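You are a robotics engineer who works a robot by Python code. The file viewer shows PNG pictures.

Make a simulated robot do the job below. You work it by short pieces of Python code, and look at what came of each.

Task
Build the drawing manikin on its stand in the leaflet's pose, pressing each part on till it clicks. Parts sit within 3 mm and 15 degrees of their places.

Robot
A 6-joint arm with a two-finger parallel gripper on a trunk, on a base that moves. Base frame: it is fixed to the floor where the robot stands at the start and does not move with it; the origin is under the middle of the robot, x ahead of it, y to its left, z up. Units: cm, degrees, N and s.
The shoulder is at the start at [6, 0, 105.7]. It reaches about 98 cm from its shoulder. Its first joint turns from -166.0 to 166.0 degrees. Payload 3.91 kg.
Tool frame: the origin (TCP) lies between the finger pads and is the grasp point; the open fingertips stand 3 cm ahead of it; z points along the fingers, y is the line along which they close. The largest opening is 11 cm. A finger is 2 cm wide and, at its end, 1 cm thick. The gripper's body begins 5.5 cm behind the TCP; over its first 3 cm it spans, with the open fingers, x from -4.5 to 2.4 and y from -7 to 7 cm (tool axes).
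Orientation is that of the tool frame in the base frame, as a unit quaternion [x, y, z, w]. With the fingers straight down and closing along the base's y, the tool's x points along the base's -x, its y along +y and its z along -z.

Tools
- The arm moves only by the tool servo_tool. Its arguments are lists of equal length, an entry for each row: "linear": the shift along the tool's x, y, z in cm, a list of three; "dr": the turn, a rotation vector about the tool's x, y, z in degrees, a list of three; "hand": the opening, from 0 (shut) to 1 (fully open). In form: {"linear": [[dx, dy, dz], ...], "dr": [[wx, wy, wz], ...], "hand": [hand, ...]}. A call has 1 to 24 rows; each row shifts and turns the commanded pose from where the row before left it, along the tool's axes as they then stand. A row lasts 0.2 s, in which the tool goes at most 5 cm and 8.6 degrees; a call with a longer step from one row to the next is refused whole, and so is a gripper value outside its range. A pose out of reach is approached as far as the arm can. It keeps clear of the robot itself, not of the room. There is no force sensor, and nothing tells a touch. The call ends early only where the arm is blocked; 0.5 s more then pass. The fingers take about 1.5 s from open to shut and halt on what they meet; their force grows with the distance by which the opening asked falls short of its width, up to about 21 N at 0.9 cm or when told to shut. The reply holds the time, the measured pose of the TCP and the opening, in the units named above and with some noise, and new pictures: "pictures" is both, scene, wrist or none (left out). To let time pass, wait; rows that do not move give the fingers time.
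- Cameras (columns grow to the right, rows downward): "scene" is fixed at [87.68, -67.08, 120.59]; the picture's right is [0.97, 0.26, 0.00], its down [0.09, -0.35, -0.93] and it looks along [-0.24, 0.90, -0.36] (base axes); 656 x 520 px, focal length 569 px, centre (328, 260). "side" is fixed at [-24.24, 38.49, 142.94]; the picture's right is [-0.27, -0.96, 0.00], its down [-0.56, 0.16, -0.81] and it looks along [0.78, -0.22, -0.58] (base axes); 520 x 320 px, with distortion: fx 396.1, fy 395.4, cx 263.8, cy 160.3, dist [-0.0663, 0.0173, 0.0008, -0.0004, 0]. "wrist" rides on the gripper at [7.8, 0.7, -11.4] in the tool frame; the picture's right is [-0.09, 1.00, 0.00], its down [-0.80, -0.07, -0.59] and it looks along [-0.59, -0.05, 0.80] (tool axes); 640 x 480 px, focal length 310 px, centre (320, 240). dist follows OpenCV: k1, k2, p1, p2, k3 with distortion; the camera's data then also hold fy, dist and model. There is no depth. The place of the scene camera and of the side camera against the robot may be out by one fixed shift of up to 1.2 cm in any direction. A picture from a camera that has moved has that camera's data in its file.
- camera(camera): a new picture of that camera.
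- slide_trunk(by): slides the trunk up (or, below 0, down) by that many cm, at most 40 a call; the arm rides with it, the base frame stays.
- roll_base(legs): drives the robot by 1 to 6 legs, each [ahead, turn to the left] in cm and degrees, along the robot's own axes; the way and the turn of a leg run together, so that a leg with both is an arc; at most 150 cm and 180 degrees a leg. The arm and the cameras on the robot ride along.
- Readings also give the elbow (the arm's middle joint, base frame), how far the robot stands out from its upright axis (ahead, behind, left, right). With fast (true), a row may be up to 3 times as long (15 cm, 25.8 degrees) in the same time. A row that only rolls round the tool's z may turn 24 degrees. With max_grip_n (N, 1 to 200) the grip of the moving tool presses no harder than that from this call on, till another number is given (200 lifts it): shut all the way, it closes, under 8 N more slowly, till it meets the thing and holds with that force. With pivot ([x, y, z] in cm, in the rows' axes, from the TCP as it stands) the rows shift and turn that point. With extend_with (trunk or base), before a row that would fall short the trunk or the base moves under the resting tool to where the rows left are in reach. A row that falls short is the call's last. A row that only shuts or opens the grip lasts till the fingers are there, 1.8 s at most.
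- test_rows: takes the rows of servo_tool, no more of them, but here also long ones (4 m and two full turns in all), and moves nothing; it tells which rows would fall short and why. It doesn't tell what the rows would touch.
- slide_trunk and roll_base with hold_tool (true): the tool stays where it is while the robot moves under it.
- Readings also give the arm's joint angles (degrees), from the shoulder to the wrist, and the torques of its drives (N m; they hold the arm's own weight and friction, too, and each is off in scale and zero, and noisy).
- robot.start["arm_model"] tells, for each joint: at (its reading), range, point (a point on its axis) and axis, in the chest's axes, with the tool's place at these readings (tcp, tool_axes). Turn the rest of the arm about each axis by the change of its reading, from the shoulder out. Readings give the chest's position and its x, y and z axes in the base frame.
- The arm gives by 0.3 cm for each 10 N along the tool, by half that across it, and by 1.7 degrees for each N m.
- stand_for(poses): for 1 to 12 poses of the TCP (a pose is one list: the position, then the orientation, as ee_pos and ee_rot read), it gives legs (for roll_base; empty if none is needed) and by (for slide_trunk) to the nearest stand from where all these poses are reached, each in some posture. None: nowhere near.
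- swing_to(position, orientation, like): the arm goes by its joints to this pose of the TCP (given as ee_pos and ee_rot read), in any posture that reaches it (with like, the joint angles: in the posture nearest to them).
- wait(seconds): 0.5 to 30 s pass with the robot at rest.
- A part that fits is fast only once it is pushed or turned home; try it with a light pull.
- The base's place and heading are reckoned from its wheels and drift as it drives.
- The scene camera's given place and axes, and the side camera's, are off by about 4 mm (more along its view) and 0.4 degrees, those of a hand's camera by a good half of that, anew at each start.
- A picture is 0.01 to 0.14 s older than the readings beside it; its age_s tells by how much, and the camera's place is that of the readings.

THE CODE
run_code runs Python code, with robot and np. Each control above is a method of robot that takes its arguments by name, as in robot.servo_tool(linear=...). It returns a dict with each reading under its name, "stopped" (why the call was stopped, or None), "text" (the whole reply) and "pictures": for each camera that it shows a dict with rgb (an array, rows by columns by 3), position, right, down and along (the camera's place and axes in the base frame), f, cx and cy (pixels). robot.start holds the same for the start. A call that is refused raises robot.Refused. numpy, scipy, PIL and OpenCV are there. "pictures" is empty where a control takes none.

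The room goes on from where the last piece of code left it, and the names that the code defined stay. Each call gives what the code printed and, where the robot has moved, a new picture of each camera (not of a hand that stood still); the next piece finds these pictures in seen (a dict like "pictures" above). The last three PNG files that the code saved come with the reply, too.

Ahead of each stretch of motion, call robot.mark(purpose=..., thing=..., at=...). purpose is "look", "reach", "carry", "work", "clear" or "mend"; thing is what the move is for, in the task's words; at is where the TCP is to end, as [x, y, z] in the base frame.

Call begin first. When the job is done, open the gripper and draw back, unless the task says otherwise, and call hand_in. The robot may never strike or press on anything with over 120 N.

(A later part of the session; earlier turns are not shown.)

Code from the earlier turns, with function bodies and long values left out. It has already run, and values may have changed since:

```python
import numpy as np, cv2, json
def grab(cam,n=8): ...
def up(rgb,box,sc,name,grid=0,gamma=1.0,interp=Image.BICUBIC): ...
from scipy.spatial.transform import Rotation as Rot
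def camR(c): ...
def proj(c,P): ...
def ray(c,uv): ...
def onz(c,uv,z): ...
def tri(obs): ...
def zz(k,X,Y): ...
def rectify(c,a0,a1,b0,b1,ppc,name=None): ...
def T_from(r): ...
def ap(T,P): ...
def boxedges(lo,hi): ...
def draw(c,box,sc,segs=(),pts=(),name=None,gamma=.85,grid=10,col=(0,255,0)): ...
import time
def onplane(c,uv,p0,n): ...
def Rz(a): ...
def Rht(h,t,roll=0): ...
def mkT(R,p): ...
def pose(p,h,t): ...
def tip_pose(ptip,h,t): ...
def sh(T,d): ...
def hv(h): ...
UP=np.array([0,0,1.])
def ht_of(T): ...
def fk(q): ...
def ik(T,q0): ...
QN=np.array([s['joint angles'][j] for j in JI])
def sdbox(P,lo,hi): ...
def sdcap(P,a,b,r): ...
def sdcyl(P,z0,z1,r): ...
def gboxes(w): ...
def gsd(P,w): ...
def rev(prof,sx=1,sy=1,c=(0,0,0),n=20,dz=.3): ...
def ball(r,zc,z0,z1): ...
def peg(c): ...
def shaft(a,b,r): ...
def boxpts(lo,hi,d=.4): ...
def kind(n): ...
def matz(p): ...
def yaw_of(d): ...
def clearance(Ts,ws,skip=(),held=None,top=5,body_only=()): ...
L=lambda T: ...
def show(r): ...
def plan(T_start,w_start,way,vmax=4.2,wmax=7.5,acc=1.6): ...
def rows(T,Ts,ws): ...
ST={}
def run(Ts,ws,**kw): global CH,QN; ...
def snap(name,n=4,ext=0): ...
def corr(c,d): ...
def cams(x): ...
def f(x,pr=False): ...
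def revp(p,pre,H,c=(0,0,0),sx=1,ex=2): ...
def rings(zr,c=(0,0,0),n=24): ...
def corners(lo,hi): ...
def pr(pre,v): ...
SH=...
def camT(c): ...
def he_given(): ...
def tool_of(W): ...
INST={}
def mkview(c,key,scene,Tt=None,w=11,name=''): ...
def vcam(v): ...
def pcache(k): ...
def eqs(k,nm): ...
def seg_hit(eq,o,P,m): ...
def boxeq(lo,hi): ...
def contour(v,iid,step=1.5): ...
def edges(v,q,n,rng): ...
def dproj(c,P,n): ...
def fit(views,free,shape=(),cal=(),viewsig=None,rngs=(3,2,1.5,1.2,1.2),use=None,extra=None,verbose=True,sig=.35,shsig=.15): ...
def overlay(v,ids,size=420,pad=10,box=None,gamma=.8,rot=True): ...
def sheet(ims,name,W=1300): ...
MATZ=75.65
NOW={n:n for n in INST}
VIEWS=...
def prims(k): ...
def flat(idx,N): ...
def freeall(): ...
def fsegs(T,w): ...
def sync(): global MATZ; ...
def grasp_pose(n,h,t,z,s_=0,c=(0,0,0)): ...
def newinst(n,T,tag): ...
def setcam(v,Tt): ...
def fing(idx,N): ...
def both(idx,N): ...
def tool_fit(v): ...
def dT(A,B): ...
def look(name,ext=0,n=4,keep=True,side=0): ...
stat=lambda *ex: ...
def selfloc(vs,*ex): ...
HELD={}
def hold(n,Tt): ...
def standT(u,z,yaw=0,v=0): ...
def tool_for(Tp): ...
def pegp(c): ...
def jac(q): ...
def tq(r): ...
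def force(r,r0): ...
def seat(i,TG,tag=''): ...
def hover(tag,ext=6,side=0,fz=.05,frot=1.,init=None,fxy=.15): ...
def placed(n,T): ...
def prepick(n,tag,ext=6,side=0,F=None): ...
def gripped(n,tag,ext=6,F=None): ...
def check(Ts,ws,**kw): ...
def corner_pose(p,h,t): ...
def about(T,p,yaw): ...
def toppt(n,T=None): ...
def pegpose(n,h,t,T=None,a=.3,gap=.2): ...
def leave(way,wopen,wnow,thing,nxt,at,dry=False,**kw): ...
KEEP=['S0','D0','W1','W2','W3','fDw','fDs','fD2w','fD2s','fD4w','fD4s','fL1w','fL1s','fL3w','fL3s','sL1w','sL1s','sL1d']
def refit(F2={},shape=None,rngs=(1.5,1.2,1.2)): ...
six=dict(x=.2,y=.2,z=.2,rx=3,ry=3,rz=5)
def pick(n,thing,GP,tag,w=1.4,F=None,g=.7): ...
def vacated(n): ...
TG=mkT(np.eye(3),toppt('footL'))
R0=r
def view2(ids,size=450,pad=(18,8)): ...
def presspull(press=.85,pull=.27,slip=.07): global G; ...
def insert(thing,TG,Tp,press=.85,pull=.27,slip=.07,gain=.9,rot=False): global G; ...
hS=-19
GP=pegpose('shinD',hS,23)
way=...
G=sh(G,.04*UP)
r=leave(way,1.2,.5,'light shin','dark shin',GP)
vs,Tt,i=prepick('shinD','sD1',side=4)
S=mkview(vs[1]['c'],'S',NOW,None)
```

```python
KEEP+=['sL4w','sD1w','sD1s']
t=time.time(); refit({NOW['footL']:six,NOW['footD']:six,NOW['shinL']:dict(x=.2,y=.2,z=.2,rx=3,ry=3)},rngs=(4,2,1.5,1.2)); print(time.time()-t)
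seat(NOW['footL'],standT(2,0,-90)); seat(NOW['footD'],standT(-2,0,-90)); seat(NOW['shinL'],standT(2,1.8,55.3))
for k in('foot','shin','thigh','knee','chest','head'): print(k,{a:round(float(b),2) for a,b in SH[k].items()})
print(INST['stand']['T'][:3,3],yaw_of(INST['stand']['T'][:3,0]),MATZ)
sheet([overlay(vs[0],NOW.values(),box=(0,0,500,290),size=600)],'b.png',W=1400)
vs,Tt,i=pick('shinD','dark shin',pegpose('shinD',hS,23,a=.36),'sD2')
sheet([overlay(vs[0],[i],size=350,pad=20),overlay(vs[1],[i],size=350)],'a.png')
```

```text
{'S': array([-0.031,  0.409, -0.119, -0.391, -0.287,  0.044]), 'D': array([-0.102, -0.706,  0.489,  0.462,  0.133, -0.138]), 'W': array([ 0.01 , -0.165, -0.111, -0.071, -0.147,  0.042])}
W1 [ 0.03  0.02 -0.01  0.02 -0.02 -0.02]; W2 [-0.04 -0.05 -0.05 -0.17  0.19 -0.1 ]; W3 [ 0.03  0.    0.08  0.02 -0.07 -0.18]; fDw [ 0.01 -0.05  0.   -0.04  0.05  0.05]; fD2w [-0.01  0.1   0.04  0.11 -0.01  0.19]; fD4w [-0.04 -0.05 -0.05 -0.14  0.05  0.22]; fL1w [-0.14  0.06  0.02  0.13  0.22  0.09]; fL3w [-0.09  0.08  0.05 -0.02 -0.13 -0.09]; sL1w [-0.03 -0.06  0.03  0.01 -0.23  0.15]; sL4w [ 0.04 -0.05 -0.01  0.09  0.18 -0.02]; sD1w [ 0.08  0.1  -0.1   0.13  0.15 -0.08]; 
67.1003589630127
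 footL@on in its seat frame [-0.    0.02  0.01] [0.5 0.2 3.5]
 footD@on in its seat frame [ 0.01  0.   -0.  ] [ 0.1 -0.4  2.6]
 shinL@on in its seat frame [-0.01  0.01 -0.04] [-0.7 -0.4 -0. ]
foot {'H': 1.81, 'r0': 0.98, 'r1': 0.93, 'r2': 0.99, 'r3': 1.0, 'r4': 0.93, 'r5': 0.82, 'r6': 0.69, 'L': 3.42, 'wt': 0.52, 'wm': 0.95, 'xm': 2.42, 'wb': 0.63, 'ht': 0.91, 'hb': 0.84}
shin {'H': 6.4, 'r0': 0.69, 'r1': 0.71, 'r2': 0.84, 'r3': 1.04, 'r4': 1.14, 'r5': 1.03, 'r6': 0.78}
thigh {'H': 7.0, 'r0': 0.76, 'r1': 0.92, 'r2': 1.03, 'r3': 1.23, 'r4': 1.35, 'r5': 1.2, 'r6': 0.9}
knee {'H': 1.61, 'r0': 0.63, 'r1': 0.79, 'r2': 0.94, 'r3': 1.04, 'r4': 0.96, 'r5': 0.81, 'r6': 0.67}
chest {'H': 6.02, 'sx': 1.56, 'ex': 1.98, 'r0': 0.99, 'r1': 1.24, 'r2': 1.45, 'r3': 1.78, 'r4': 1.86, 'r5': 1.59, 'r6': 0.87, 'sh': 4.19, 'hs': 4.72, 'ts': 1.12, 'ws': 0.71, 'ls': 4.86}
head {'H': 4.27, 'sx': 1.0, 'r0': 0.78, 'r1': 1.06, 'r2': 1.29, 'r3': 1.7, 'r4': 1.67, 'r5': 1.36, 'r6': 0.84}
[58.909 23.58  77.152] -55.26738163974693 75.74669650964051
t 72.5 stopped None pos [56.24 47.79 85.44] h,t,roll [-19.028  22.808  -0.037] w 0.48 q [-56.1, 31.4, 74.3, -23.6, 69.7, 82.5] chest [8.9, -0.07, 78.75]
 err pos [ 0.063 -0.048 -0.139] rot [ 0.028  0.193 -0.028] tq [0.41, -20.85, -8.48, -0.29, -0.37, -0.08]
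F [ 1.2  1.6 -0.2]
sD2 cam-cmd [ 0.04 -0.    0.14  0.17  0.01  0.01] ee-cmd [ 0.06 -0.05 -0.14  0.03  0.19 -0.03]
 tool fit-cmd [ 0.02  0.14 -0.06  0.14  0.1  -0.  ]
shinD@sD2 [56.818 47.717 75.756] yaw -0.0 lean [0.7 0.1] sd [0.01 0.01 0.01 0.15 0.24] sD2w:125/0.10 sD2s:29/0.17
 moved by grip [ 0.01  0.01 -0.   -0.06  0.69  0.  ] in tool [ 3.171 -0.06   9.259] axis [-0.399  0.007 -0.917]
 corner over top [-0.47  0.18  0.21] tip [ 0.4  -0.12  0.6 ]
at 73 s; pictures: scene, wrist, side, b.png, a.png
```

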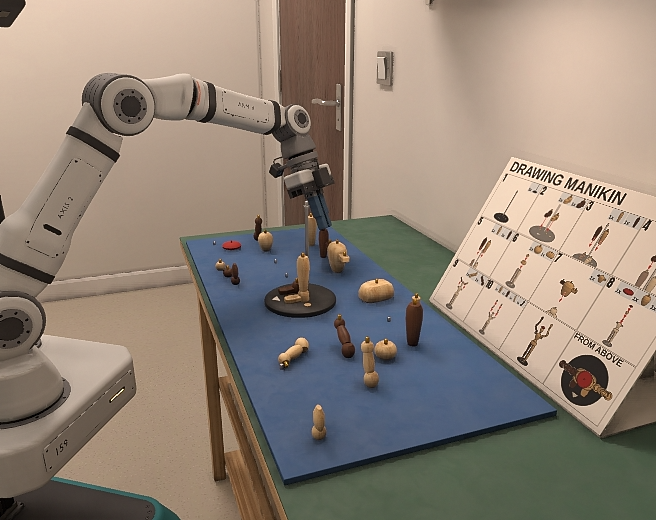

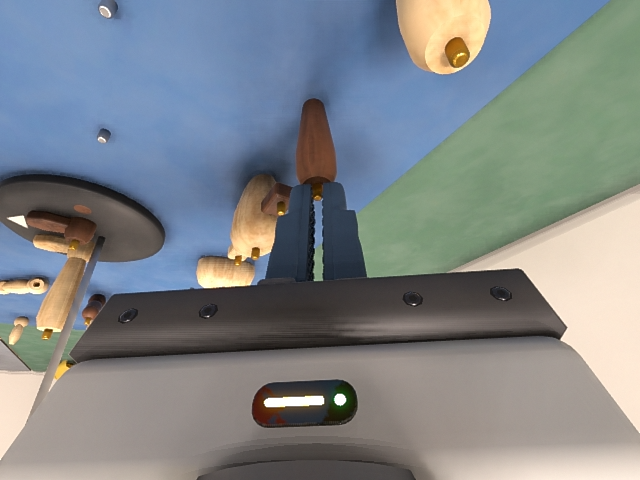

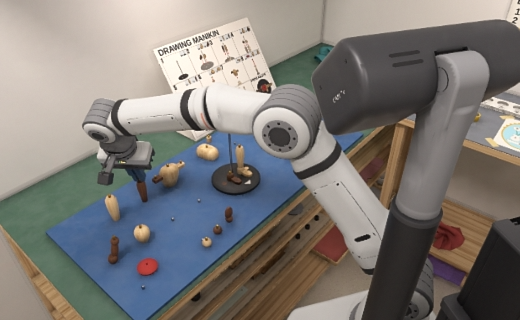

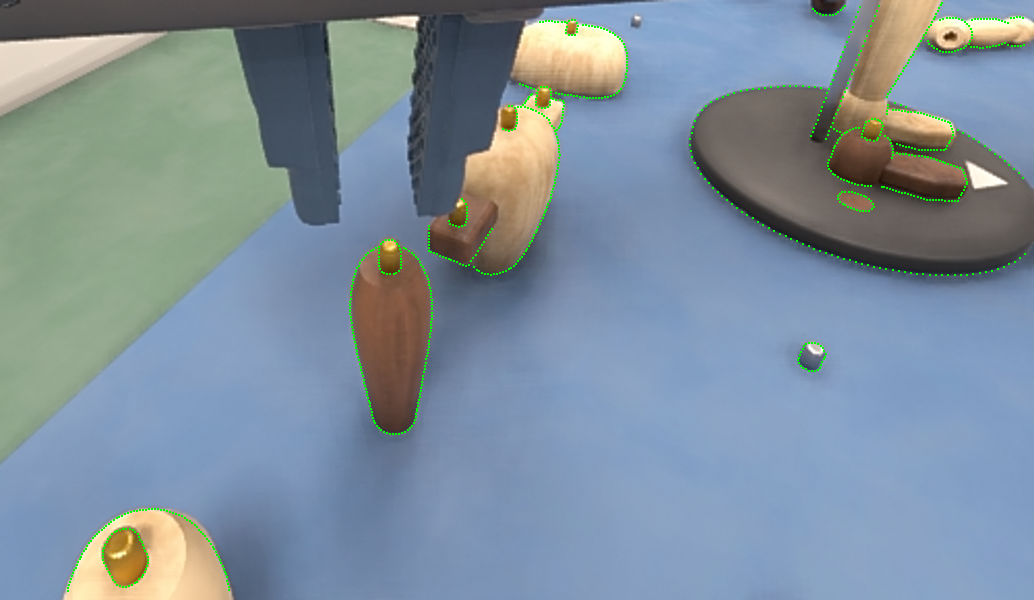

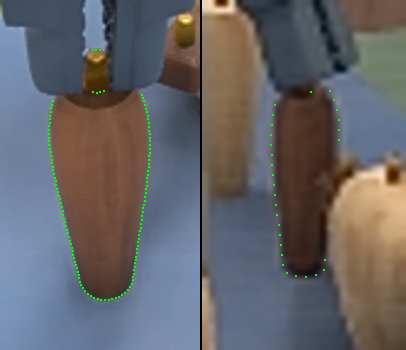

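```python
SH['shin'].update(r1=.76,r2=.87)
vacated('shinD')
TG=mkT(np.eye(3),toppt('footD')); G=tool_for(TG); print(ht_of(G))
Ts,ws=plan(ST['T'],0,[dict(T=sh(ST['T'],3.2*UP),r=1.8,v=1.2),dict(T=sh(G,4.5*UP-5*hv(hS)+9*hv(95)),r=6),dict(T=sh(G,2.7*UP-2.5*hv(hS)),r=2.5),dict(T=sh(G,1.5*UP),v=1.5)],vmax=3.5)
check(Ts,[.5]*len(Ts),held=('shinD',HELD['T'],'pin_shinD'))
robot.mark(purpose='carry',thing='dark shin',at=list(G[:3,3]))
r=run(Ts,ws,pictures='none'); R0=r
vs,Tt,i=hover('sD3',fz=.03,frot=1.5,side=4); seat(i,TG); print('via grip',dT(Tt@HELD['T'],TG))
view2(['shinD','shinL','footL','footD'])
```

```text
[-18.999  23.499   0.387]
13 rows; ik err 0.00 qend [-39.   7. 103. -23.  59.  68.] max dq [4. 5. 6. 0. 3. 3.] J6 range 59.0 73.0
 clear(26): footD 0.75 held@25; rod 0.85 tip-@25; shinL 1.71 held@25; chest 1.79 held@4; footL 3.01 held@25
 arm clear (11.3, 'fore2', 12)
t 75.5 stopped None pos [57.13 25.34 90.23] h,t,roll [-18.752  23.577   0.272] w 0.47 q [-39.0, 6.5, 103.4, -23.2, 59.0, 68.1] chest [8.9, -0.06, 78.75]
 err pos [ 0.099 -0.136  0.018] rot [-0.135 -0.036  0.247] tq [0.0, -13.08, -7.97, -0.38, -0.48, -0.02]
sD3 cam-cmd [-0.02 -0.15 -0.14 -0.28 -0.08  0.04] ee-cmd [ 0.1  -0.14  0.02 -0.13 -0.04  0.25]
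 tool fit-cmd [-0.02  0.02 -0.1  -0.27  0.01  0.11]
shinD@sD3 [57.729 25.224 80.356] yaw 0.1 lean [-0.1  0.1] sd [0.02 0.01 0.02 0.18 0.27] sD3w:125/0.25 sD3s:33/0.22 sD3d:22/0.19
 slip in hand [-0.02  0.02 -0.    0.15 -0.08 -0.  ]
 shinD@sD3 in its seat frame [-0.04 -0.    1.4 ] [-0.1 -0.1  0.1]
via grip [-0.03 -0.02  1.4  -0.27  0.01  0.11]
at 76 s; pictures: scene, wrist, side, a.png
```

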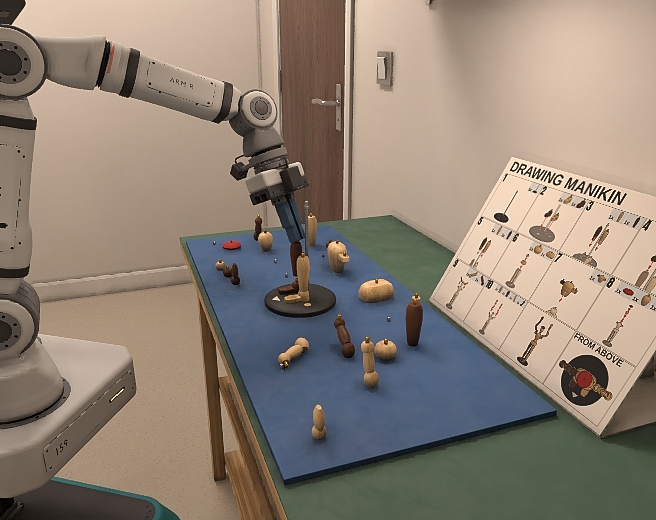

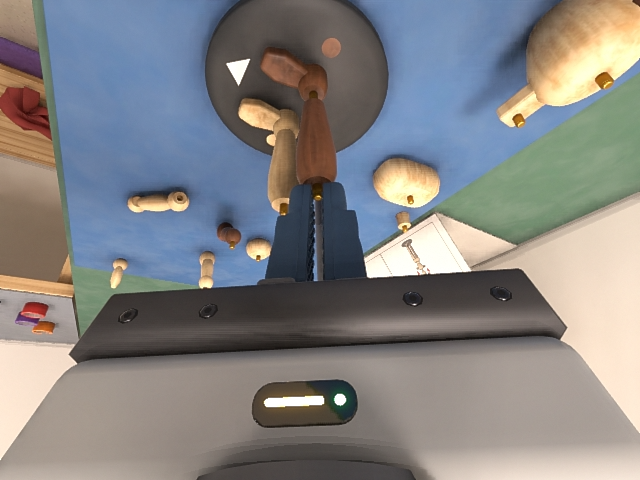

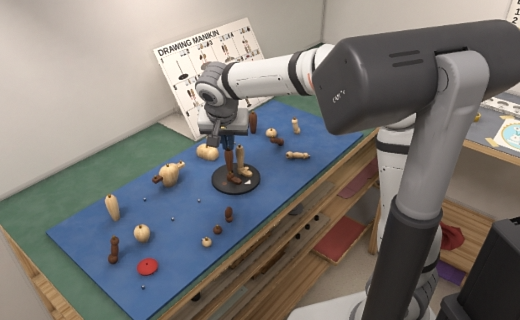

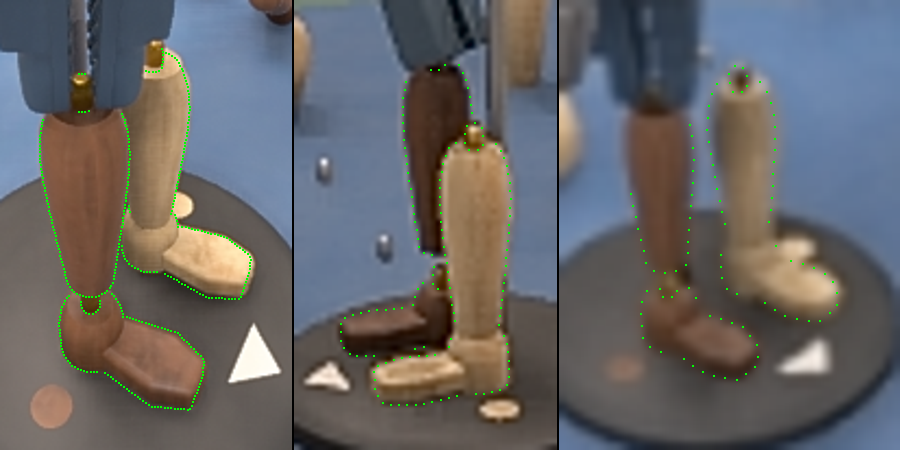

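```python
import io,contextlib
def quiet(f,*a,**k):
    with contextlib.redirect_stdout(io.StringIO()) as b: o=f(*a,**k)
    t=b.getvalue()
    if 'STOPPED' in t: print(t)
    return o
def state(tag,TG,init=None,frot=2,fxy=.05):
    global vs,Tt,i
    vs,Tt,i=quiet(hover,tag,fz=.3,frot=frot,fxy=fxy,init=TG if init is None else init,side=4); D=np.linalg.inv(TG)@INST[i]['T']; e=Tt[2,3]-ST['T'][2,3]
    print(tag,'F',force(ST['r'],R0),'give %.2f'%e,'part in seat',D[:3,3].round(2),Rot.from_matrix(D[:3,:3]).as_rotvec(degrees=True).round(1),'slip',dT(INST[i]['T'],Tt@HELD['T']),'w',ST['r']['gripper_width']); return D,e
def insert(thing,tag,TG,Tp,press=.58,pull=.13,gain=.9,rot=False,e0=None,stop=False):
    global G
    e0=tool_fit(vs[0])[2,3]-ST['T'][2,3] if e0 is None else e0
    d=TG[:3,3]-Tp[:3,3]; d[:2]*=gain; G=sh(ST['T'],d)
    if rot is not False:
        Rc=Rot.from_rotvec(Rot.from_matrix(TG[:3,:3]@Tp[:3,:3].T).as_rotvec()*np.array(rot)).as_matrix(); G=mkT(Rc@G[:3,:3],TG[:3,3]+Rc@(G[:3,3]-TG[:3,3]))
    robot.mark(purpose='work',thing=thing,at=[float(x) for x in G[:3,3]])
    Ts,ws=plan(ST['T'],0,[dict(T=sh(G,1.0*UP),v=.7,r=.15),dict(T=sh(G,.15*UP),v=.3)])
    r=quiet(run,Ts,ws,pictures='none'); F=force(r,R0); e=r['ee_pos'][2]-ST['T'][2,3]; print('on peg: F',F,'dz %.2f'%e)
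    if F[2]<-5.5 or e>.4 or stop: print('HALT'); state(tag+'x',TG,init=sh(TG,.4*UP),frot=4,fxy=.2); return False
    return presspull(tag,TG,press,pull,e0)
def presspull(tag,TG,press,pull,e0):
    global G
    zs=list(np.linspace(.15,-press,4)[1:])+[-press]
    quiet(run,[sh(G,z*UP) for z in zs],[0]*len(zs),pictures='none'); D,e=state(tag+'p',TG); z0=D[2,3]
    if z0>.11: print('NOT HOME'); return False
    G=sh(ST['T'],(e-np.clip(e0,-.08,.05))*UP)
    quiet(run,[sh(G,z*UP) for z in(-.15,pull)],[0]*2,pictures='none'); D,e=state(tag+'q',TG,init=INST[i]['T'])
    print('rose %.2f'%(D[2,3]-z0)); return D[2,3]-z0<.06
insert('dark shin','sD',TG,INST[i]['T'])
view2(['shinD','shinL','footL','footD'],350)
```

```text
on peg: F [1.1 0.3 0.2] dz 0.10
sDp F [-1.   0.8 -8.5] give 0.48 part in seat [ 0.02 -0.02  0.04] [-0.7 -0.7  0. ] slip [-0.01 -0.08  0.05 -0.75 -0.52 -0.1 ] w 0.47
sDq F [0.9 0.5 6.3] give -0.21 part in seat [ 0.04 -0.02  0.06] [-0.9 -0.9  0. ] slip [ 0.04 -0.08  0.07 -0.83 -1.08 -0.07] w 0.47
rose 0.02
at 78 s; pictures: scene, wrist, side, a.png
```

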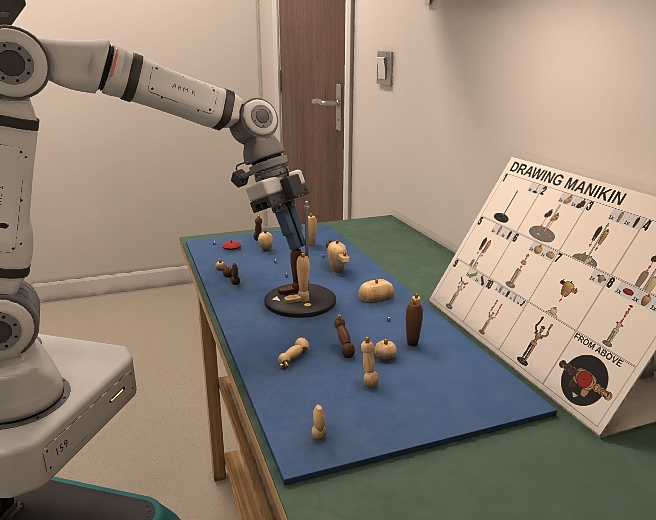

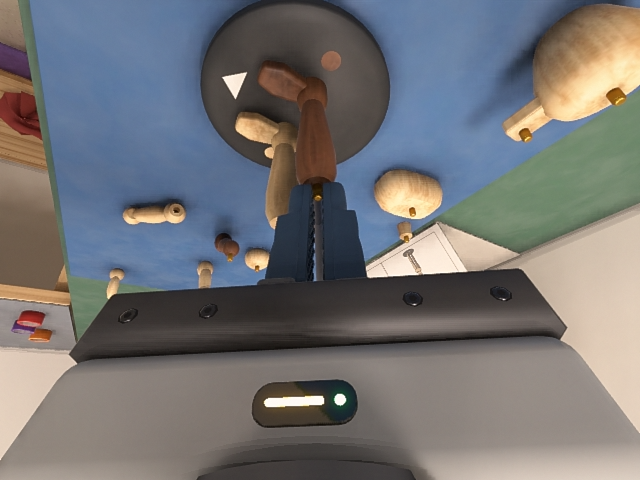

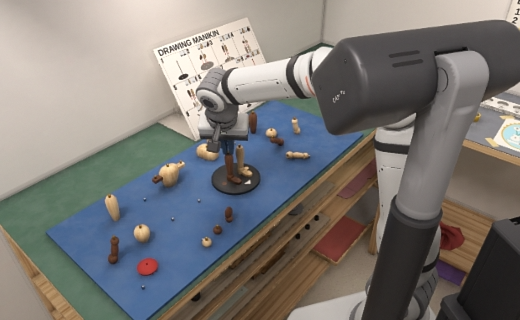

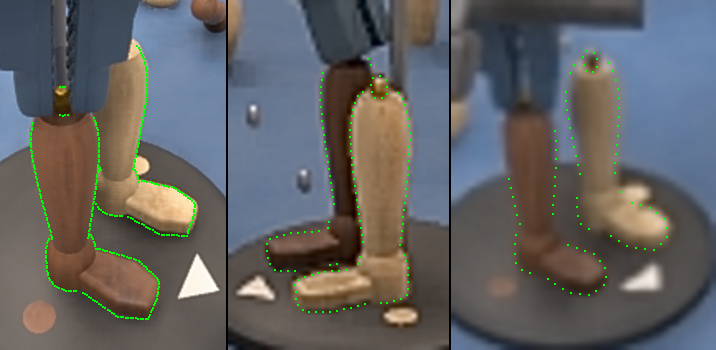

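```python
placed('shinD',TG); G=sh(G,-.1*UP)
GP=pegpose('kneeL',30,0)
Gs=pegpose('kneeL',70,0,T=mkT(np.eye(3),toppt('shinL'))); print('at the stand:',clearance([Gs,sh(Gs,1.6*UP)],[1.3,.5]),ik(Gs,QN)[0].round(0))
Gs=pegpose('kneeD',0,0,T=mkT(np.eye(3),toppt('shinD'))); print('at the stand:',clearance([Gs,sh(Gs,1.6*UP)],[1.3,.5]),ik(Gs,QN)[0].round(0))
print(clearance([GP],[1.5]))
way=[dict(T=sh(G,2*UP-1.5*hv(-19)),w=1.2,r=1.5,v=1.5),dict(T=pose([44,32.5,90],10,8),w=1.8,r=6),dict(T=sh(GP,5*UP),w=1.8,r=3),dict(T=sh(GP,1.8*UP),w=1.8,v=2.5)]
r=leave(way,1.2,.5,'dark shin','light knee',GP)
vs,Tt,i=prepick('kneeL','kL1',side=4)
S=mkview(vs[1]['c'],'S',NOW,None); Dv=mkview(vs[2]['c'],'D',NOW,None)
sheet([overlay(vs[0],NOW.values(),box=(100,40,560,280),size=400),overlay(S,[NOW[k] for k in('shinL','shinD','footL','footD')],size=400)],'a.png',W=1400)
```

```text
at the stand: rod 0.68 rail@0; shinL 1.15 tip+@0; shinD 2.03 tip+@0; footL 7.42 tip-@0; footD 7.63 tip+@0 [-26.  14.  91.  -0.  75. -44.]
at the stand: rod 0.74 rail@0; shinD 1.15 tip+@0; shinL 2.07 tip-@0; footD 7.48 tip-@0; footL 7.68 tip-@0 [-31.  14.  92.  -0.  75.  31.]
kneeL 0.22 tip-@0; pin5 1.21 tip+@0; kneeD 1.53 tip-@0; mat 1.82 tip+@0; handD 5.44 fin-@0
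15 rows; ik err 0.00 qend [-57.   6. 114.   0.  60.  27.] max dq [2. 1. 2. 4. 3. 6.] J6 range 57.0 65.0
 clear(25): shinD -0.07 tip-@0; rod 0.80 tip-@1; kneeL 1.42 tip-@24; shinL 1.52 tip-@2; kneeD 2.36 tip-@24
 arm clear (10.2, 'fore2', 2)
t 82.0 stopped None pos [37.82 34.75 82.46] h,t,roll [30.018  0.     0.   ] w 1.78 q [-56.4, 5.6, 114.2, 0.0, 60.1, 26.4] chest [8.89, -0.07, 78.75]
 err pos [-0.087  0.028  0.091] rot [0.    0.    0.018] tq [0.52, -12.27, -7.62, 0.09, -0.2, -0.02]
kL1 cam-cmd [-0.09  0.11  0.01  0.14  0.06 -0.03] ee-cmd [-0.09  0.03  0.09  0.    0.    0.02]
 tool fit-cmd [-0.01  0.06  0.07  0.04  0.06  0.03]
kneeL [37.889 34.725 75.754] yaw 0.0 lean [0. 0.] sd [0.01 0.01] kL1w:94/0.26 kL1s:21/0.14 kL1d:17/0.19
 moved [-0.02  0.    0.    0.    0.    0.  ]
at 82 s; pictures: scene, wrist, side, a.png
```

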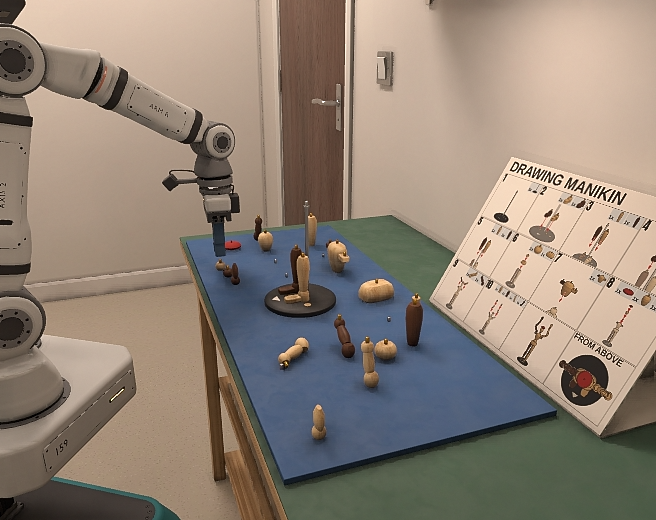

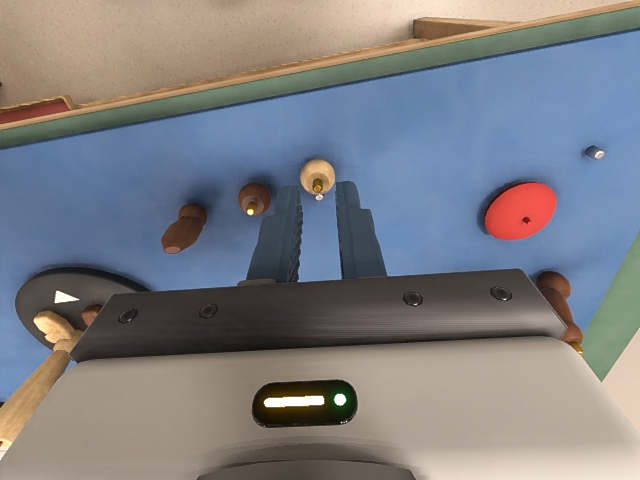

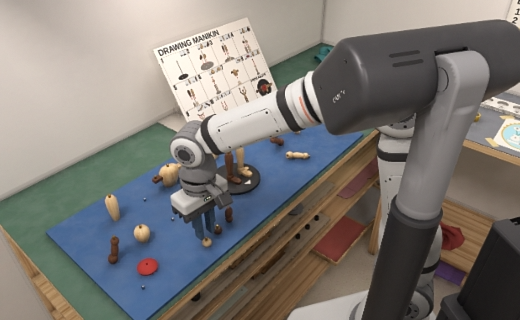

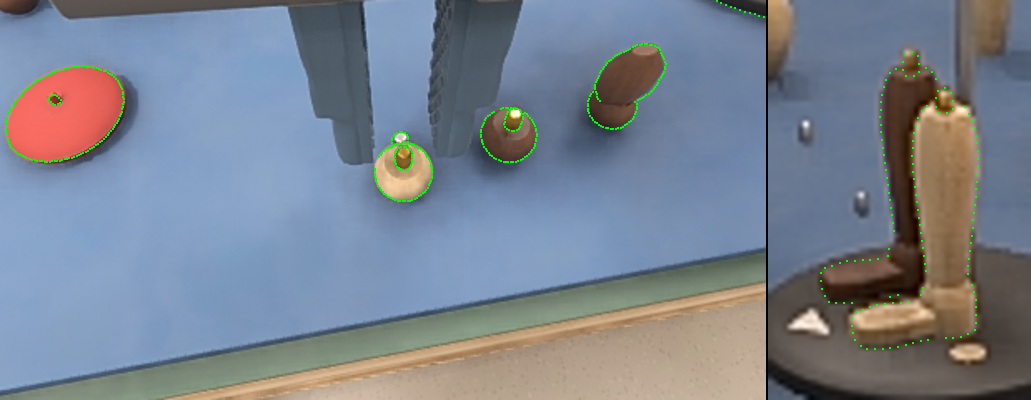

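```python
cS=vcam(VIEWS[0])
print('rod px',[(z,proj(cS,standT(0,z,0,1.4)[:3,3]).round(1)) for z in(16.4,16.8,17.6,17.9)],'seen: collar 205.5-208, top 200.9')
vs,Tt,i=pick('kneeL','light knee',pegpose('kneeL',30,0),'kL2')
assert .35<ST['r']['gripper_width']<.65
def yawed(TG,h):
    """the seat, turned so that the hand has the heading h"""
    return mkT(Rz(h-ht_of(tool_for(TG))[0])@TG[:3,:3],TG[:3,3])
TG=yawed(mkT(np.eye(3),toppt('shinL')),70); G=tool_for(TG); print(ht_of(G))
Ts,ws=plan(ST['T'],0,[dict(T=sh(ST['T'],6*UP),r=4,v=2),dict(T=pose([52,22,94],55,0),r=6),dict(T=sh(G,3*UP-2.5*hv(60)),r=2.5),dict(T=sh(G,1.5*UP),v=1.5)],vmax=3.8)
check(Ts,[.5]*len(Ts),held=('kneeL',HELD['T'],'pin5'))
```

```text
rod px [(16.4, array([306.7, 208.1])), (16.8, array([306.6, 205.9])), (17.6, array([306.6, 201.4])), (17.9, array([306.6, 199.7]))] seen: collar 205.5-208, top 200.9
t 83.7 stopped None pos [37.91 34.55 80.52] h,t,roll [30.018  0.     0.   ] w 0.5 q [-56.2, 6.7, 116.1, 0.0, 57.2, 26.2] chest [8.89, -0.07, 78.75]
 err pos [ 0.014 -0.13   0.002] rot [0.    0.    0.018] tq [0.36, -11.94, -7.29, 0.09, -0.22, -0.04]
F [-0.2  0.1 -0.9]
kL2 cam-cmd [ 0.02 -0.1   0.09  0.14  0.02 -0.1 ] ee-cmd [ 0.01 -0.13  0.    0.    0.    0.02]
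 tool fit-cmd [ 0.08 -0.02  0.06  0.02  0.04 -0.  ]
kneeL@kL2 [37.942 34.615 75.755] yaw 0.0 lean [0.3 0.2] sd [0.02 0.02 0.01 0.92 0.75] kL2w:32/0.14 kL2s:7/0.17
 moved by grip [ 0.05 -0.11  0.   -0.15  0.28  0.  ] in tool [ 0.051 -0.026  4.821] axis [-0.005  0.001 -1.   ]
 corner over top [-0.84 -0.46  0.21] tip [0.02 0.04 0.21]
[70.     0.292  0.029]
14 rows; ik err 0.00 qend [-26.  14.  89.   0.  77. -44.] max dq [ 5.  3.  4.  0.  3. 11.] J6 range 57.0 78.0
 clear(31): rod 0.71 fin+@30; shinL 0.74 held@30; pin5 1.93 tip+@0; kneeD 2.26 held@0; mat 2.67 tip+@0
 arm clear (10.7, 'fore2', 13)
at 84 s; pictures: scene, wrist, side
```

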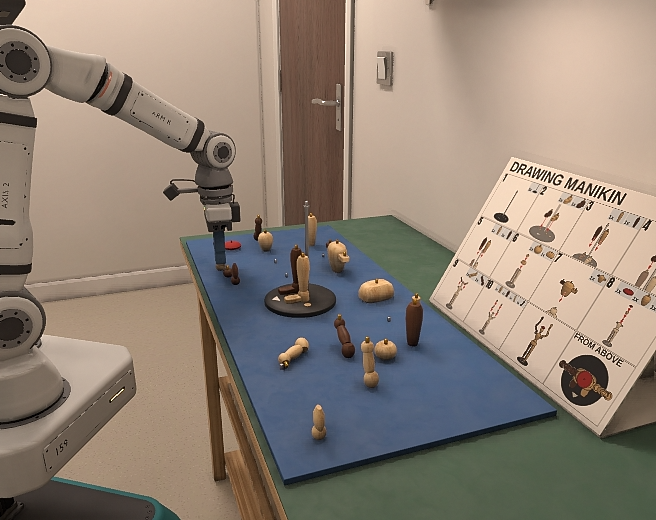

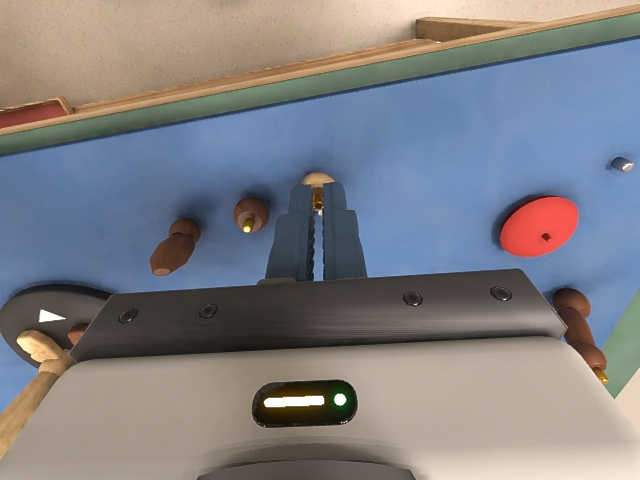

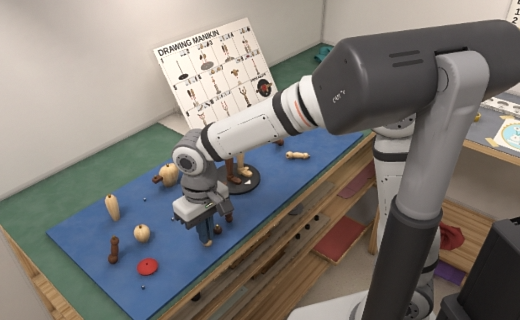

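```python
robot.mark(purpose='carry',thing='light knee',at=list(G[:3,3]))
r=quiet(run,Ts,ws,pictures='none'); R0=r
def nominal(n):
    z={'foot':0,'shin':1.8,'knee':8.2,'thigh':9.8}[kind(n)]; return standT(2 if n[-1]=='L' else -2,z,0)
def refine(names,vs,sxy=.03,sr=1.):
    F={NOW[n]:dict(x=sxy,y=sxy,z=.03,rx=sr,ry=sr) for n in names}
    quiet(fit,vs,F,viewsig=(.05,.08),use=stat(HELD.get('n')),rngs=(2,1.5,1.2))
    Ti=np.linalg.inv(INST['stand']['T'])
    for n in names: print(' ',n,'base',ap(Ti,INST[NOW[n]]['T'][:3,3]).round(2),'top',ap(Ti,toppt(n)).round(2) if kind(n) not in('hand',) else '')
def aim(tag,parent,names=(),h=None,TG=None,**k):
    global vs,Tt,i
    n=HELD['n']; i=newinst(n,ST['T']@HELD['T'],tag); vs=quiet(look,tag,6,side=4); INST[i]['T']=vs[0]['Tt']@HELD['T']
    quiet(selfloc,vs,n); refine([parent]+list(names),vs,**k); Tt=tool_fit(vs[0])
    for v in vs: v['Tt']=Tt
    A=Tt@HELD['T']; INST[i]['T']=A.copy(); F=dict(x=.1,y=.1,z=.03,rx=1.2,ry=1.2)
    if INST[i]['k'] in('foot','pelvis','chest','uarm','farm','hand'): F['rz']=3
    quiet(fit,vs,{i:F},rngs=(3,2,1.5,1.2))
    TG=mkT(TG[:3,:3],toppt(parent) if kind(n)!='uarm' else ap(INST[NOW['chest']]['T'],[SH['chest']['sh']*(1 if n[-1]=='L' else -1),0,SH['chest']['hs']]))
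    print(tag,'tool-cmd',dT(Tt,ST['T']),'slip',dT(INST[i]['T'],A),'w',ST['r']['gripper_width']); print(' part-seat',dT(INST[i]['T'],TG),'via grip',dT(A,TG)); return TG
TG=aim('kL3','shinL',['shinD'],TG=TG)
view2(['kneeL','shinD','shinL'],420)
```

```text
shinL base [ 2.01 -0.02  1.78] top [ 2.   -0.01  8.18]
  shinD base [-2.01  0.02  1.82] top [-2.09  0.04  8.22]
kL3 tool-cmd [ 0.07  0.02  0.02  0.1   0.07 -0.03] slip [-0.02 -0.02  0.01 -0.55  0.09  0.  ] w 0.5
 part-seat [ 0.    0.11  1.51 -0.45  0.16 -0.03] via grip [ 0.02  0.13  1.51  0.1   0.07 -0.03]
at 87 s; pictures: scene, wrist, side, a.png
```

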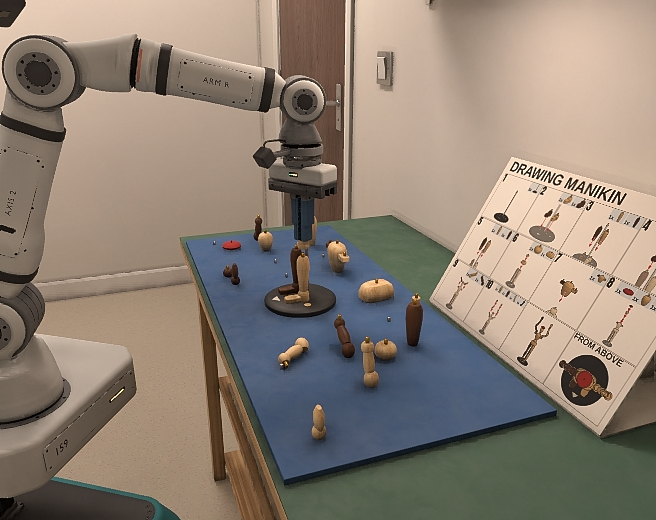

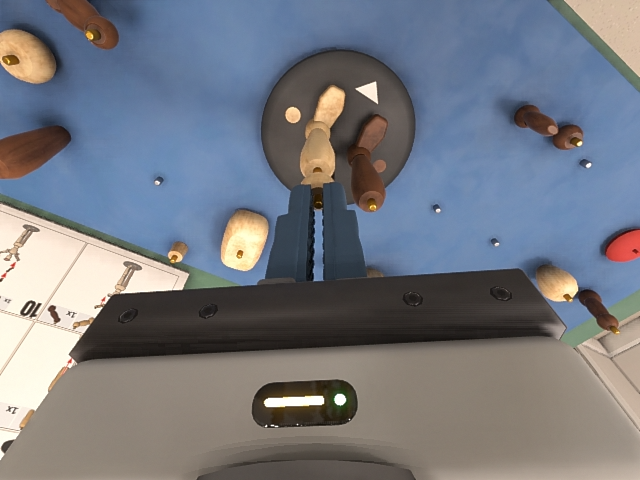

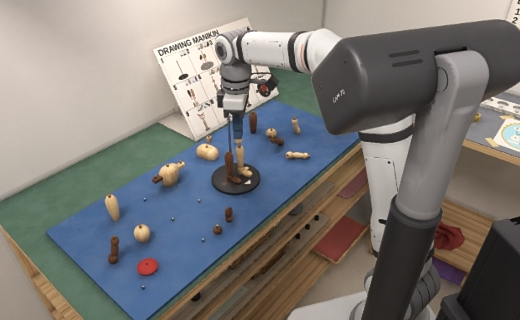

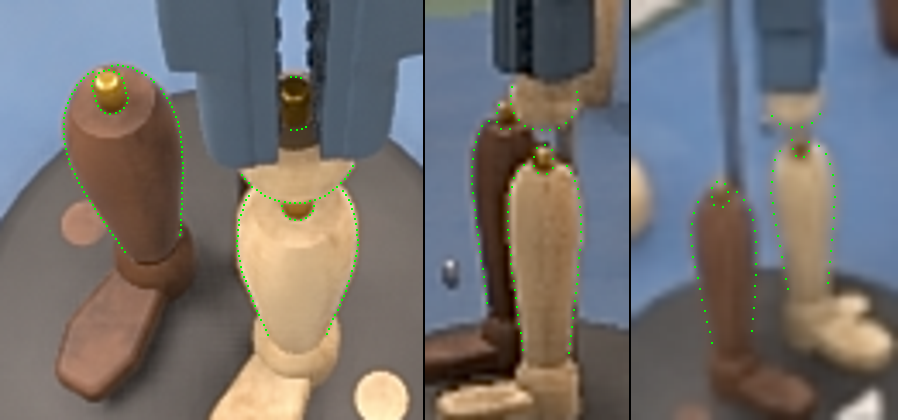

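```python
ok=insert('light knee','kL',TG,INST[i]['T'],pull=.14); print(ok)
view2(['kneeL','shinD','shinL'],350)
```

```text
on peg: F [-0.4  2.2 -0.4] dz 0.08
kLp F [ -2.6   1.9 -11. ] give 0.56 part in seat [-0.02  0.02 -0.08] [-1.4  1.3  0. ] slip [-0.   -0.02 -0.04 -2.06  0.39  0.09] w 0.5
kLq F [-0.2  0.5  1.4] give -0.12 part in seat [-0.04  0.01 -0.1 ] [-1.5  1.7  0. ] slip [-0.01 -0.01 -0.06 -2.38  0.49  0.09] w 0.5
rose -0.02
True
at 90 s; pictures: scene, wrist, side, a.png
```

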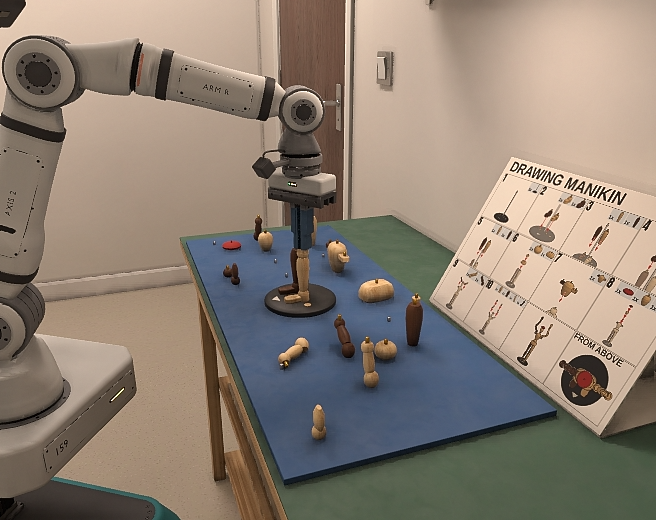

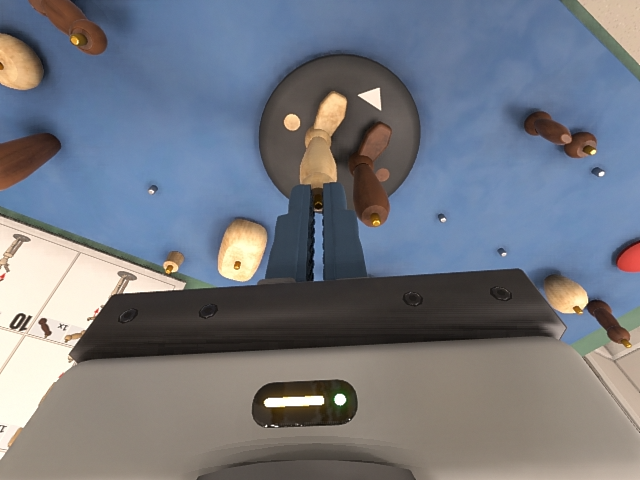

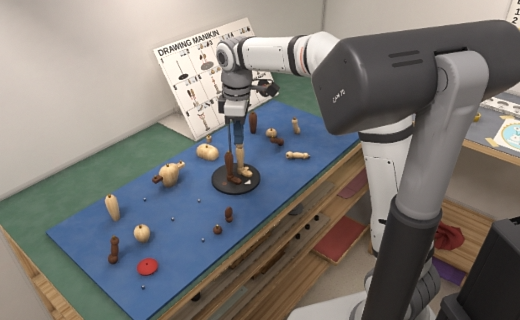

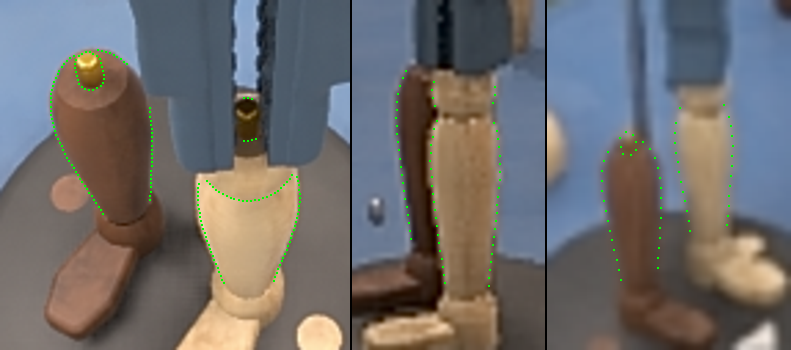

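```python
placed('kneeL',TG)
GP=pegpose('kneeD',5,0); print(clearance([GP],[1.5]))
way=[dict(T=sh(G,2.5*UP-1.2*hv(65)),w=1.1,r=1.5,v=1.5),dict(T=pose([52,22.5,93],50,0),w=1.7,r=5),dict(T=sh(GP,7*UP+1*hv(0)),w=1.7,r=4),dict(T=sh(GP,1.8*UP),w=1.7,v=2.5)]
r=leave(way,1.1,.5,'light knee','dark knee',GP)
vs,Tt,i=prepick('kneeD','kD1',side=4)
S=mkview(vs[1]['c'],'S',NOW,None); Dv=mkview(vs[2]['c'],'D',NOW,None)
sheet([overlay(vs[0],NOW.values(),box=(180,90,460,280),size=350),overlay(S,[NOW[k] for k in('kneeL','shinL','shinD','footL','footD')],size=450)],'a.png',W=1400)
```

```text
kneeD 0.22 tip+@0; handD 1.42 tip-@0; mat 1.82 tip+@0; pin5 2.13 tip+@0; pin2 9.62 tip+@0
18 rows; ik err 0.00 qend [-51.   5. 115.   0.  60.  46.] max dq [ 3.  2.  3.  0.  3. 10.] J6 range 60.0 78.0
 clear(29): kneeL -0.11 tip-@1; rod 0.70 rail@1; shinL 1.00 tip-@1; kneeD 1.41 tip+@28; handD 1.45 tip-@28
 arm clear (9.2, 'fore2', 2)
t 94.3 stopped None pos [40.89 31.75 82.36] h,t,roll [ 4.815 -0.005 -0.115] w 1.68 q [-50.5, 4.9, 115.2, -0.1, 60.0, 45.7] chest [8.89, -0.08, 78.75]
 err pos [-0.079 -0.001 -0.006] rot [-0.114 -0.005 -0.185] tq [0.78, -10.87, -7.53, 0.18, -0.13, -0.1]
kD1 cam-cmd [-0.04  0.   -0.02 -0.02 -0.13 -0.11] ee-cmd [-0.08 -0.   -0.01 -0.11 -0.   -0.19]
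 tool fit-cmd [-0.07  0.01 -0.02  0.02 -0.02 -0.02]
kneeD [40.938 31.728 75.752] yaw 0.0 lean [0. 0.] sd [0.01 0.01] kD1w:85/0.09 kD1s:19/0.17 kD1d:20/0.12
 moved [-0.03 -0.02  0.    0.    0.    0.  ]
at 94 s; pictures: scene, wrist, side, a.png
```

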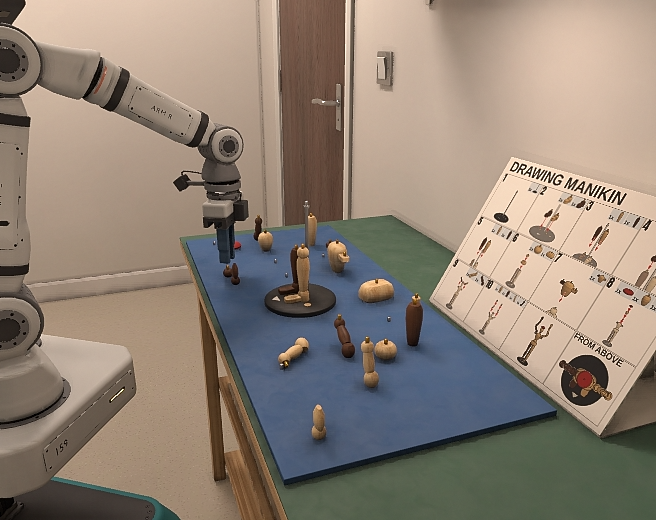

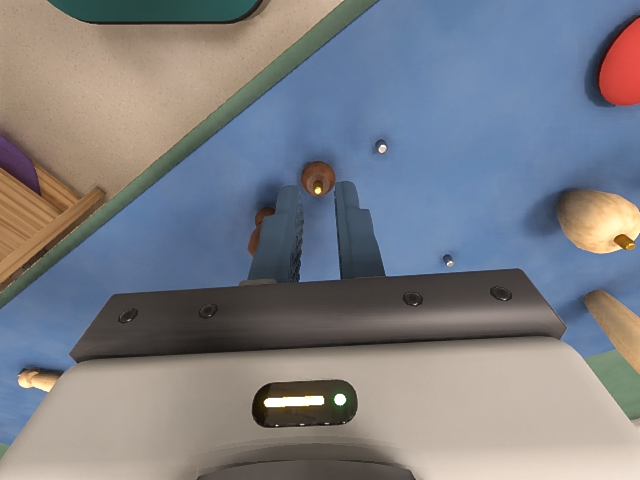

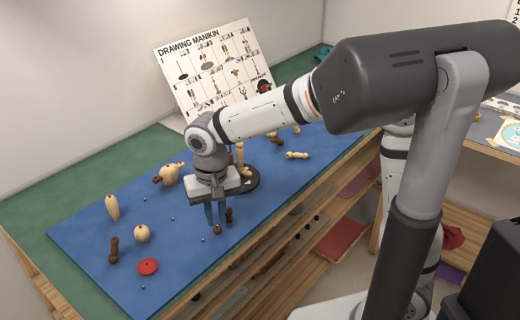

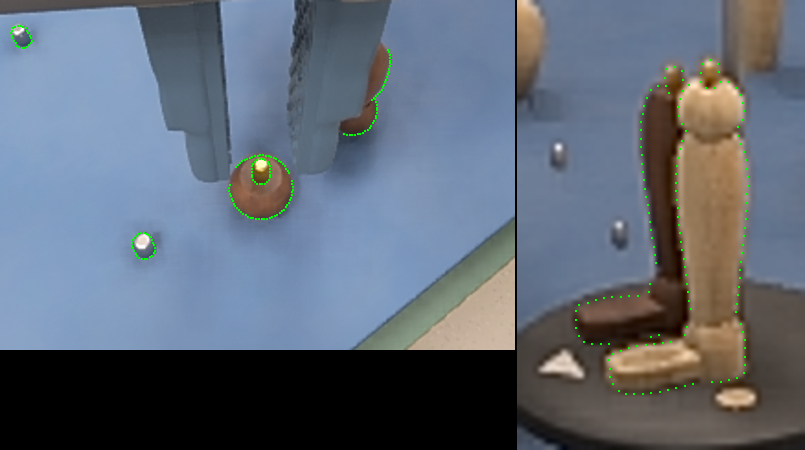

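```python
def qpick(*a,**k):
    global vs,Tt,i
    with contextlib.redirect_stdout(io.StringIO()) as b: vs,Tt,i=pick(*a,**k)
    print('\n'.join(l for l in b.getvalue().split('\n') if any(x in l for x in('STOP','F [','moved by','corner'))),'w',ST['r']['gripper_width'])
qpick('kneeD','dark knee',pegpose('kneeD',5,0),'kD2')
assert .35<ST['r']['gripper_width']<.65
vacated('kneeD')
TG=yawed(mkT(np.eye(3),toppt('shinD')),0); G=tool_for(TG); print(ht_of(G))
Ts,ws=plan(ST['T'],0,[dict(T=sh(ST['T'],7*UP),r=4,v=1.8),dict(T=sh(G,3.2*UP-4*hv(-15)),r=3.5),dict(T=sh(G,1.5*UP),v=1.5)],vmax=3.8)
check(Ts,[.5]*len(Ts),held=('kneeD',HELD['T'],'pin_kneeD'))
robot.mark(purpose='carry',thing='dark knee',at=list(G[:3,3]))
r=quiet(run,Ts,ws,pictures='none'); R0=r
TG=aim('kD3','shinD',['shinL','kneeL'],TG=TG)
view2(['kneeD','kneeL','shinD','shinL'],400)
```

```text
F [-1.4 -0.6  0.6]
 moved by grip [-0.01  0.02  0.   -0.15 -0.23  0.  ] in tool [ 0.057 -0.004  4.847] axis [ 0.003  0.003 -1.   ]
 corner over top [-0.94 -0.08  0.23] tip [0.06 0.   0.23] w 0.46
[ 0.    -0.161  0.165]
13 rows; ik err 0.00 qend [-30.  13.  89.   0.  77.  30.] max dq [4. 2. 4. 0. 3. 3.] J6 range 57.0 78.0
 clear(24): rod 0.73 fin-@23; shinD 0.74 held@23; handD 1.74 tip-@0; pin_kneeD 1.91 tip+@0; kneeL 2.32 held@23
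 arm clear (10.8, 'fore2', 12)
  shinD base [-2.    0.03  1.84] top [-2.05  0.06  8.24]
  shinL base [ 2.   -0.02  1.78] top [ 2.   -0.02  8.18]
  kneeL base [ 2.01 -0.03  8.2 ] top [ 2.01 -0.02  9.81]
kD3 tool-cmd [-0.    0.03 -0.    0.1  -0.2  -0.01] slip [ 0.01  0.    0.01 -0.18 -0.29 -0.  ] w 0.46
 part-seat [-0.01  0.07  1.49 -0.08 -0.48 -0.01] via grip [-0.02  0.06  1.48  0.1  -0.2  -0.01]
at 99 s; pictures: scene, wrist, side, a.png
```

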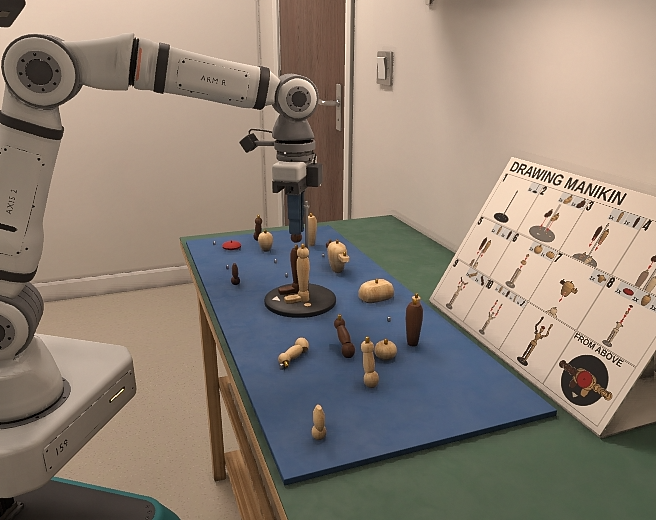

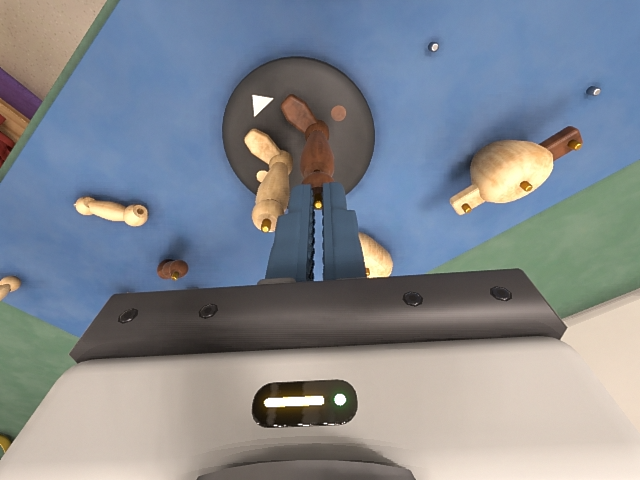

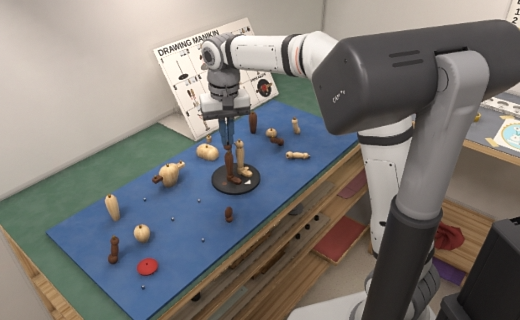

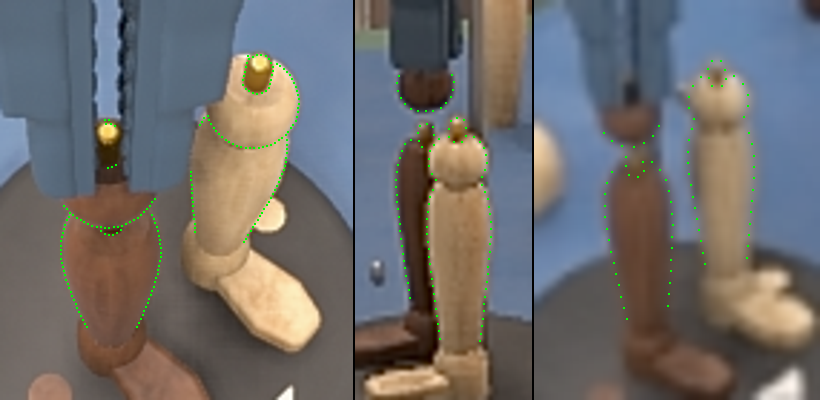

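```python
ok=insert('dark knee','kD',TG,INST[i]['T'],pull=.14); print(ok)
view2(['kneeD','kneeL','shinD','shinL'],300)
def qleave(*a,**k):
    with contextlib.redirect_stdout(io.StringIO()) as b: r=leave(*a,**k)
    print('\n'.join(l for l in b.getvalue().split('\n') if any(x in l for x in('STOP','rows','clear')))); return r
def qpre(n,tag,**k):
    global vs,Tt,i
    with contextlib.redirect_stdout(io.StringIO()) as b: vs,Tt,i=prepick(n,tag,side=4,**k)
    print('\n'.join(l for l in b.getvalue().split('\n') if any(x in l for x in('yaw','moved','fit-cmd'))))
def figure(size=450):
    S=mkview(vs[1]['c'],'S',NOW,vs[1]['Tt'],vs[1]['w']); return overlay(S,[j for n,j in NOW.items() if j.endswith('@on')],size=size,pad=6)
if ok:
    placed('kneeD',TG)
    GP=pegpose('thighL',60,0); print(clearance([GP],[1.5]))
    way=[dict(T=sh(G,2.5*UP-1.2*hv(-10)),w=1.1,r=1.5,v=1.5),dict(T=pose([51,33,94],20,0),w=1.7,r=5),dict(T=sh(GP,5*UP-1*hv(90)),w=1.7,r=3.5),dict(T=sh(GP,1.8*UP),w=1.7,v=2.5)]
    qleave(way,1.1,.5,'dark knee','light thigh',GP)
    qpre('thighL','tL1')
    sheet([overlay(vs[0],NOW.values(),box=(180,60,460,280),size=350),figure()],'b.png')
```

```text
on peg: F [0.5 0.4 0.8] dz 0.05
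kDp F [ 1.2  2.4 -8.7] give 0.48 part in seat [-0.01 -0.01 -0.15] [0.4 0.3 0. ] slip [-0.    0.   -0.05  0.31  0.66  0.  ] w 0.47
kDq F [0.7 2.6 4.4] give -0.17 part in seat [-0.01 -0.01 -0.12] [-0.1  0.9 -0. ] slip [-0.01  0.02  0.01  0.03  1.08 -0.  ] w 0.46
rose 0.03
True
thighL 0.20 tip+@0; mat 7.22 tip+@0; head 8.68 tip+@0; pin_shinD 8.93 tip-@0; farmD 10.03 tip+@0
16 rows; ik err 0.00 qend [-56.  41.  53.   0.  87.  -4.] max dq [4. 6. 8. 0. 3. 5.] J6 range 75.0 89.0
 clear(33): kneeD -0.06 tip+@1; rod 0.67 rail@1; shinD 1.00 tip-@1; kneeL 1.34 tip-@2; thighL 1.40 tip+@32
 arm clear (9.2, 'fore2', 1)
 tool fit-cmd [-0.   -0.01  0.23 -0.08  0.01 -0.14]
thighL [51.996 54.653 75.763] yaw 0.0 lean [0. 0.] sd [0.01 0.01] tL1w:121/0.22 tL1s:32/0.10 tL1d:43/0.23
 moved [ 0.03 -0.04  0.    0.    0.    0.  ]
at 105 s; pictures: scene, wrist, side, a.png, b.png
```

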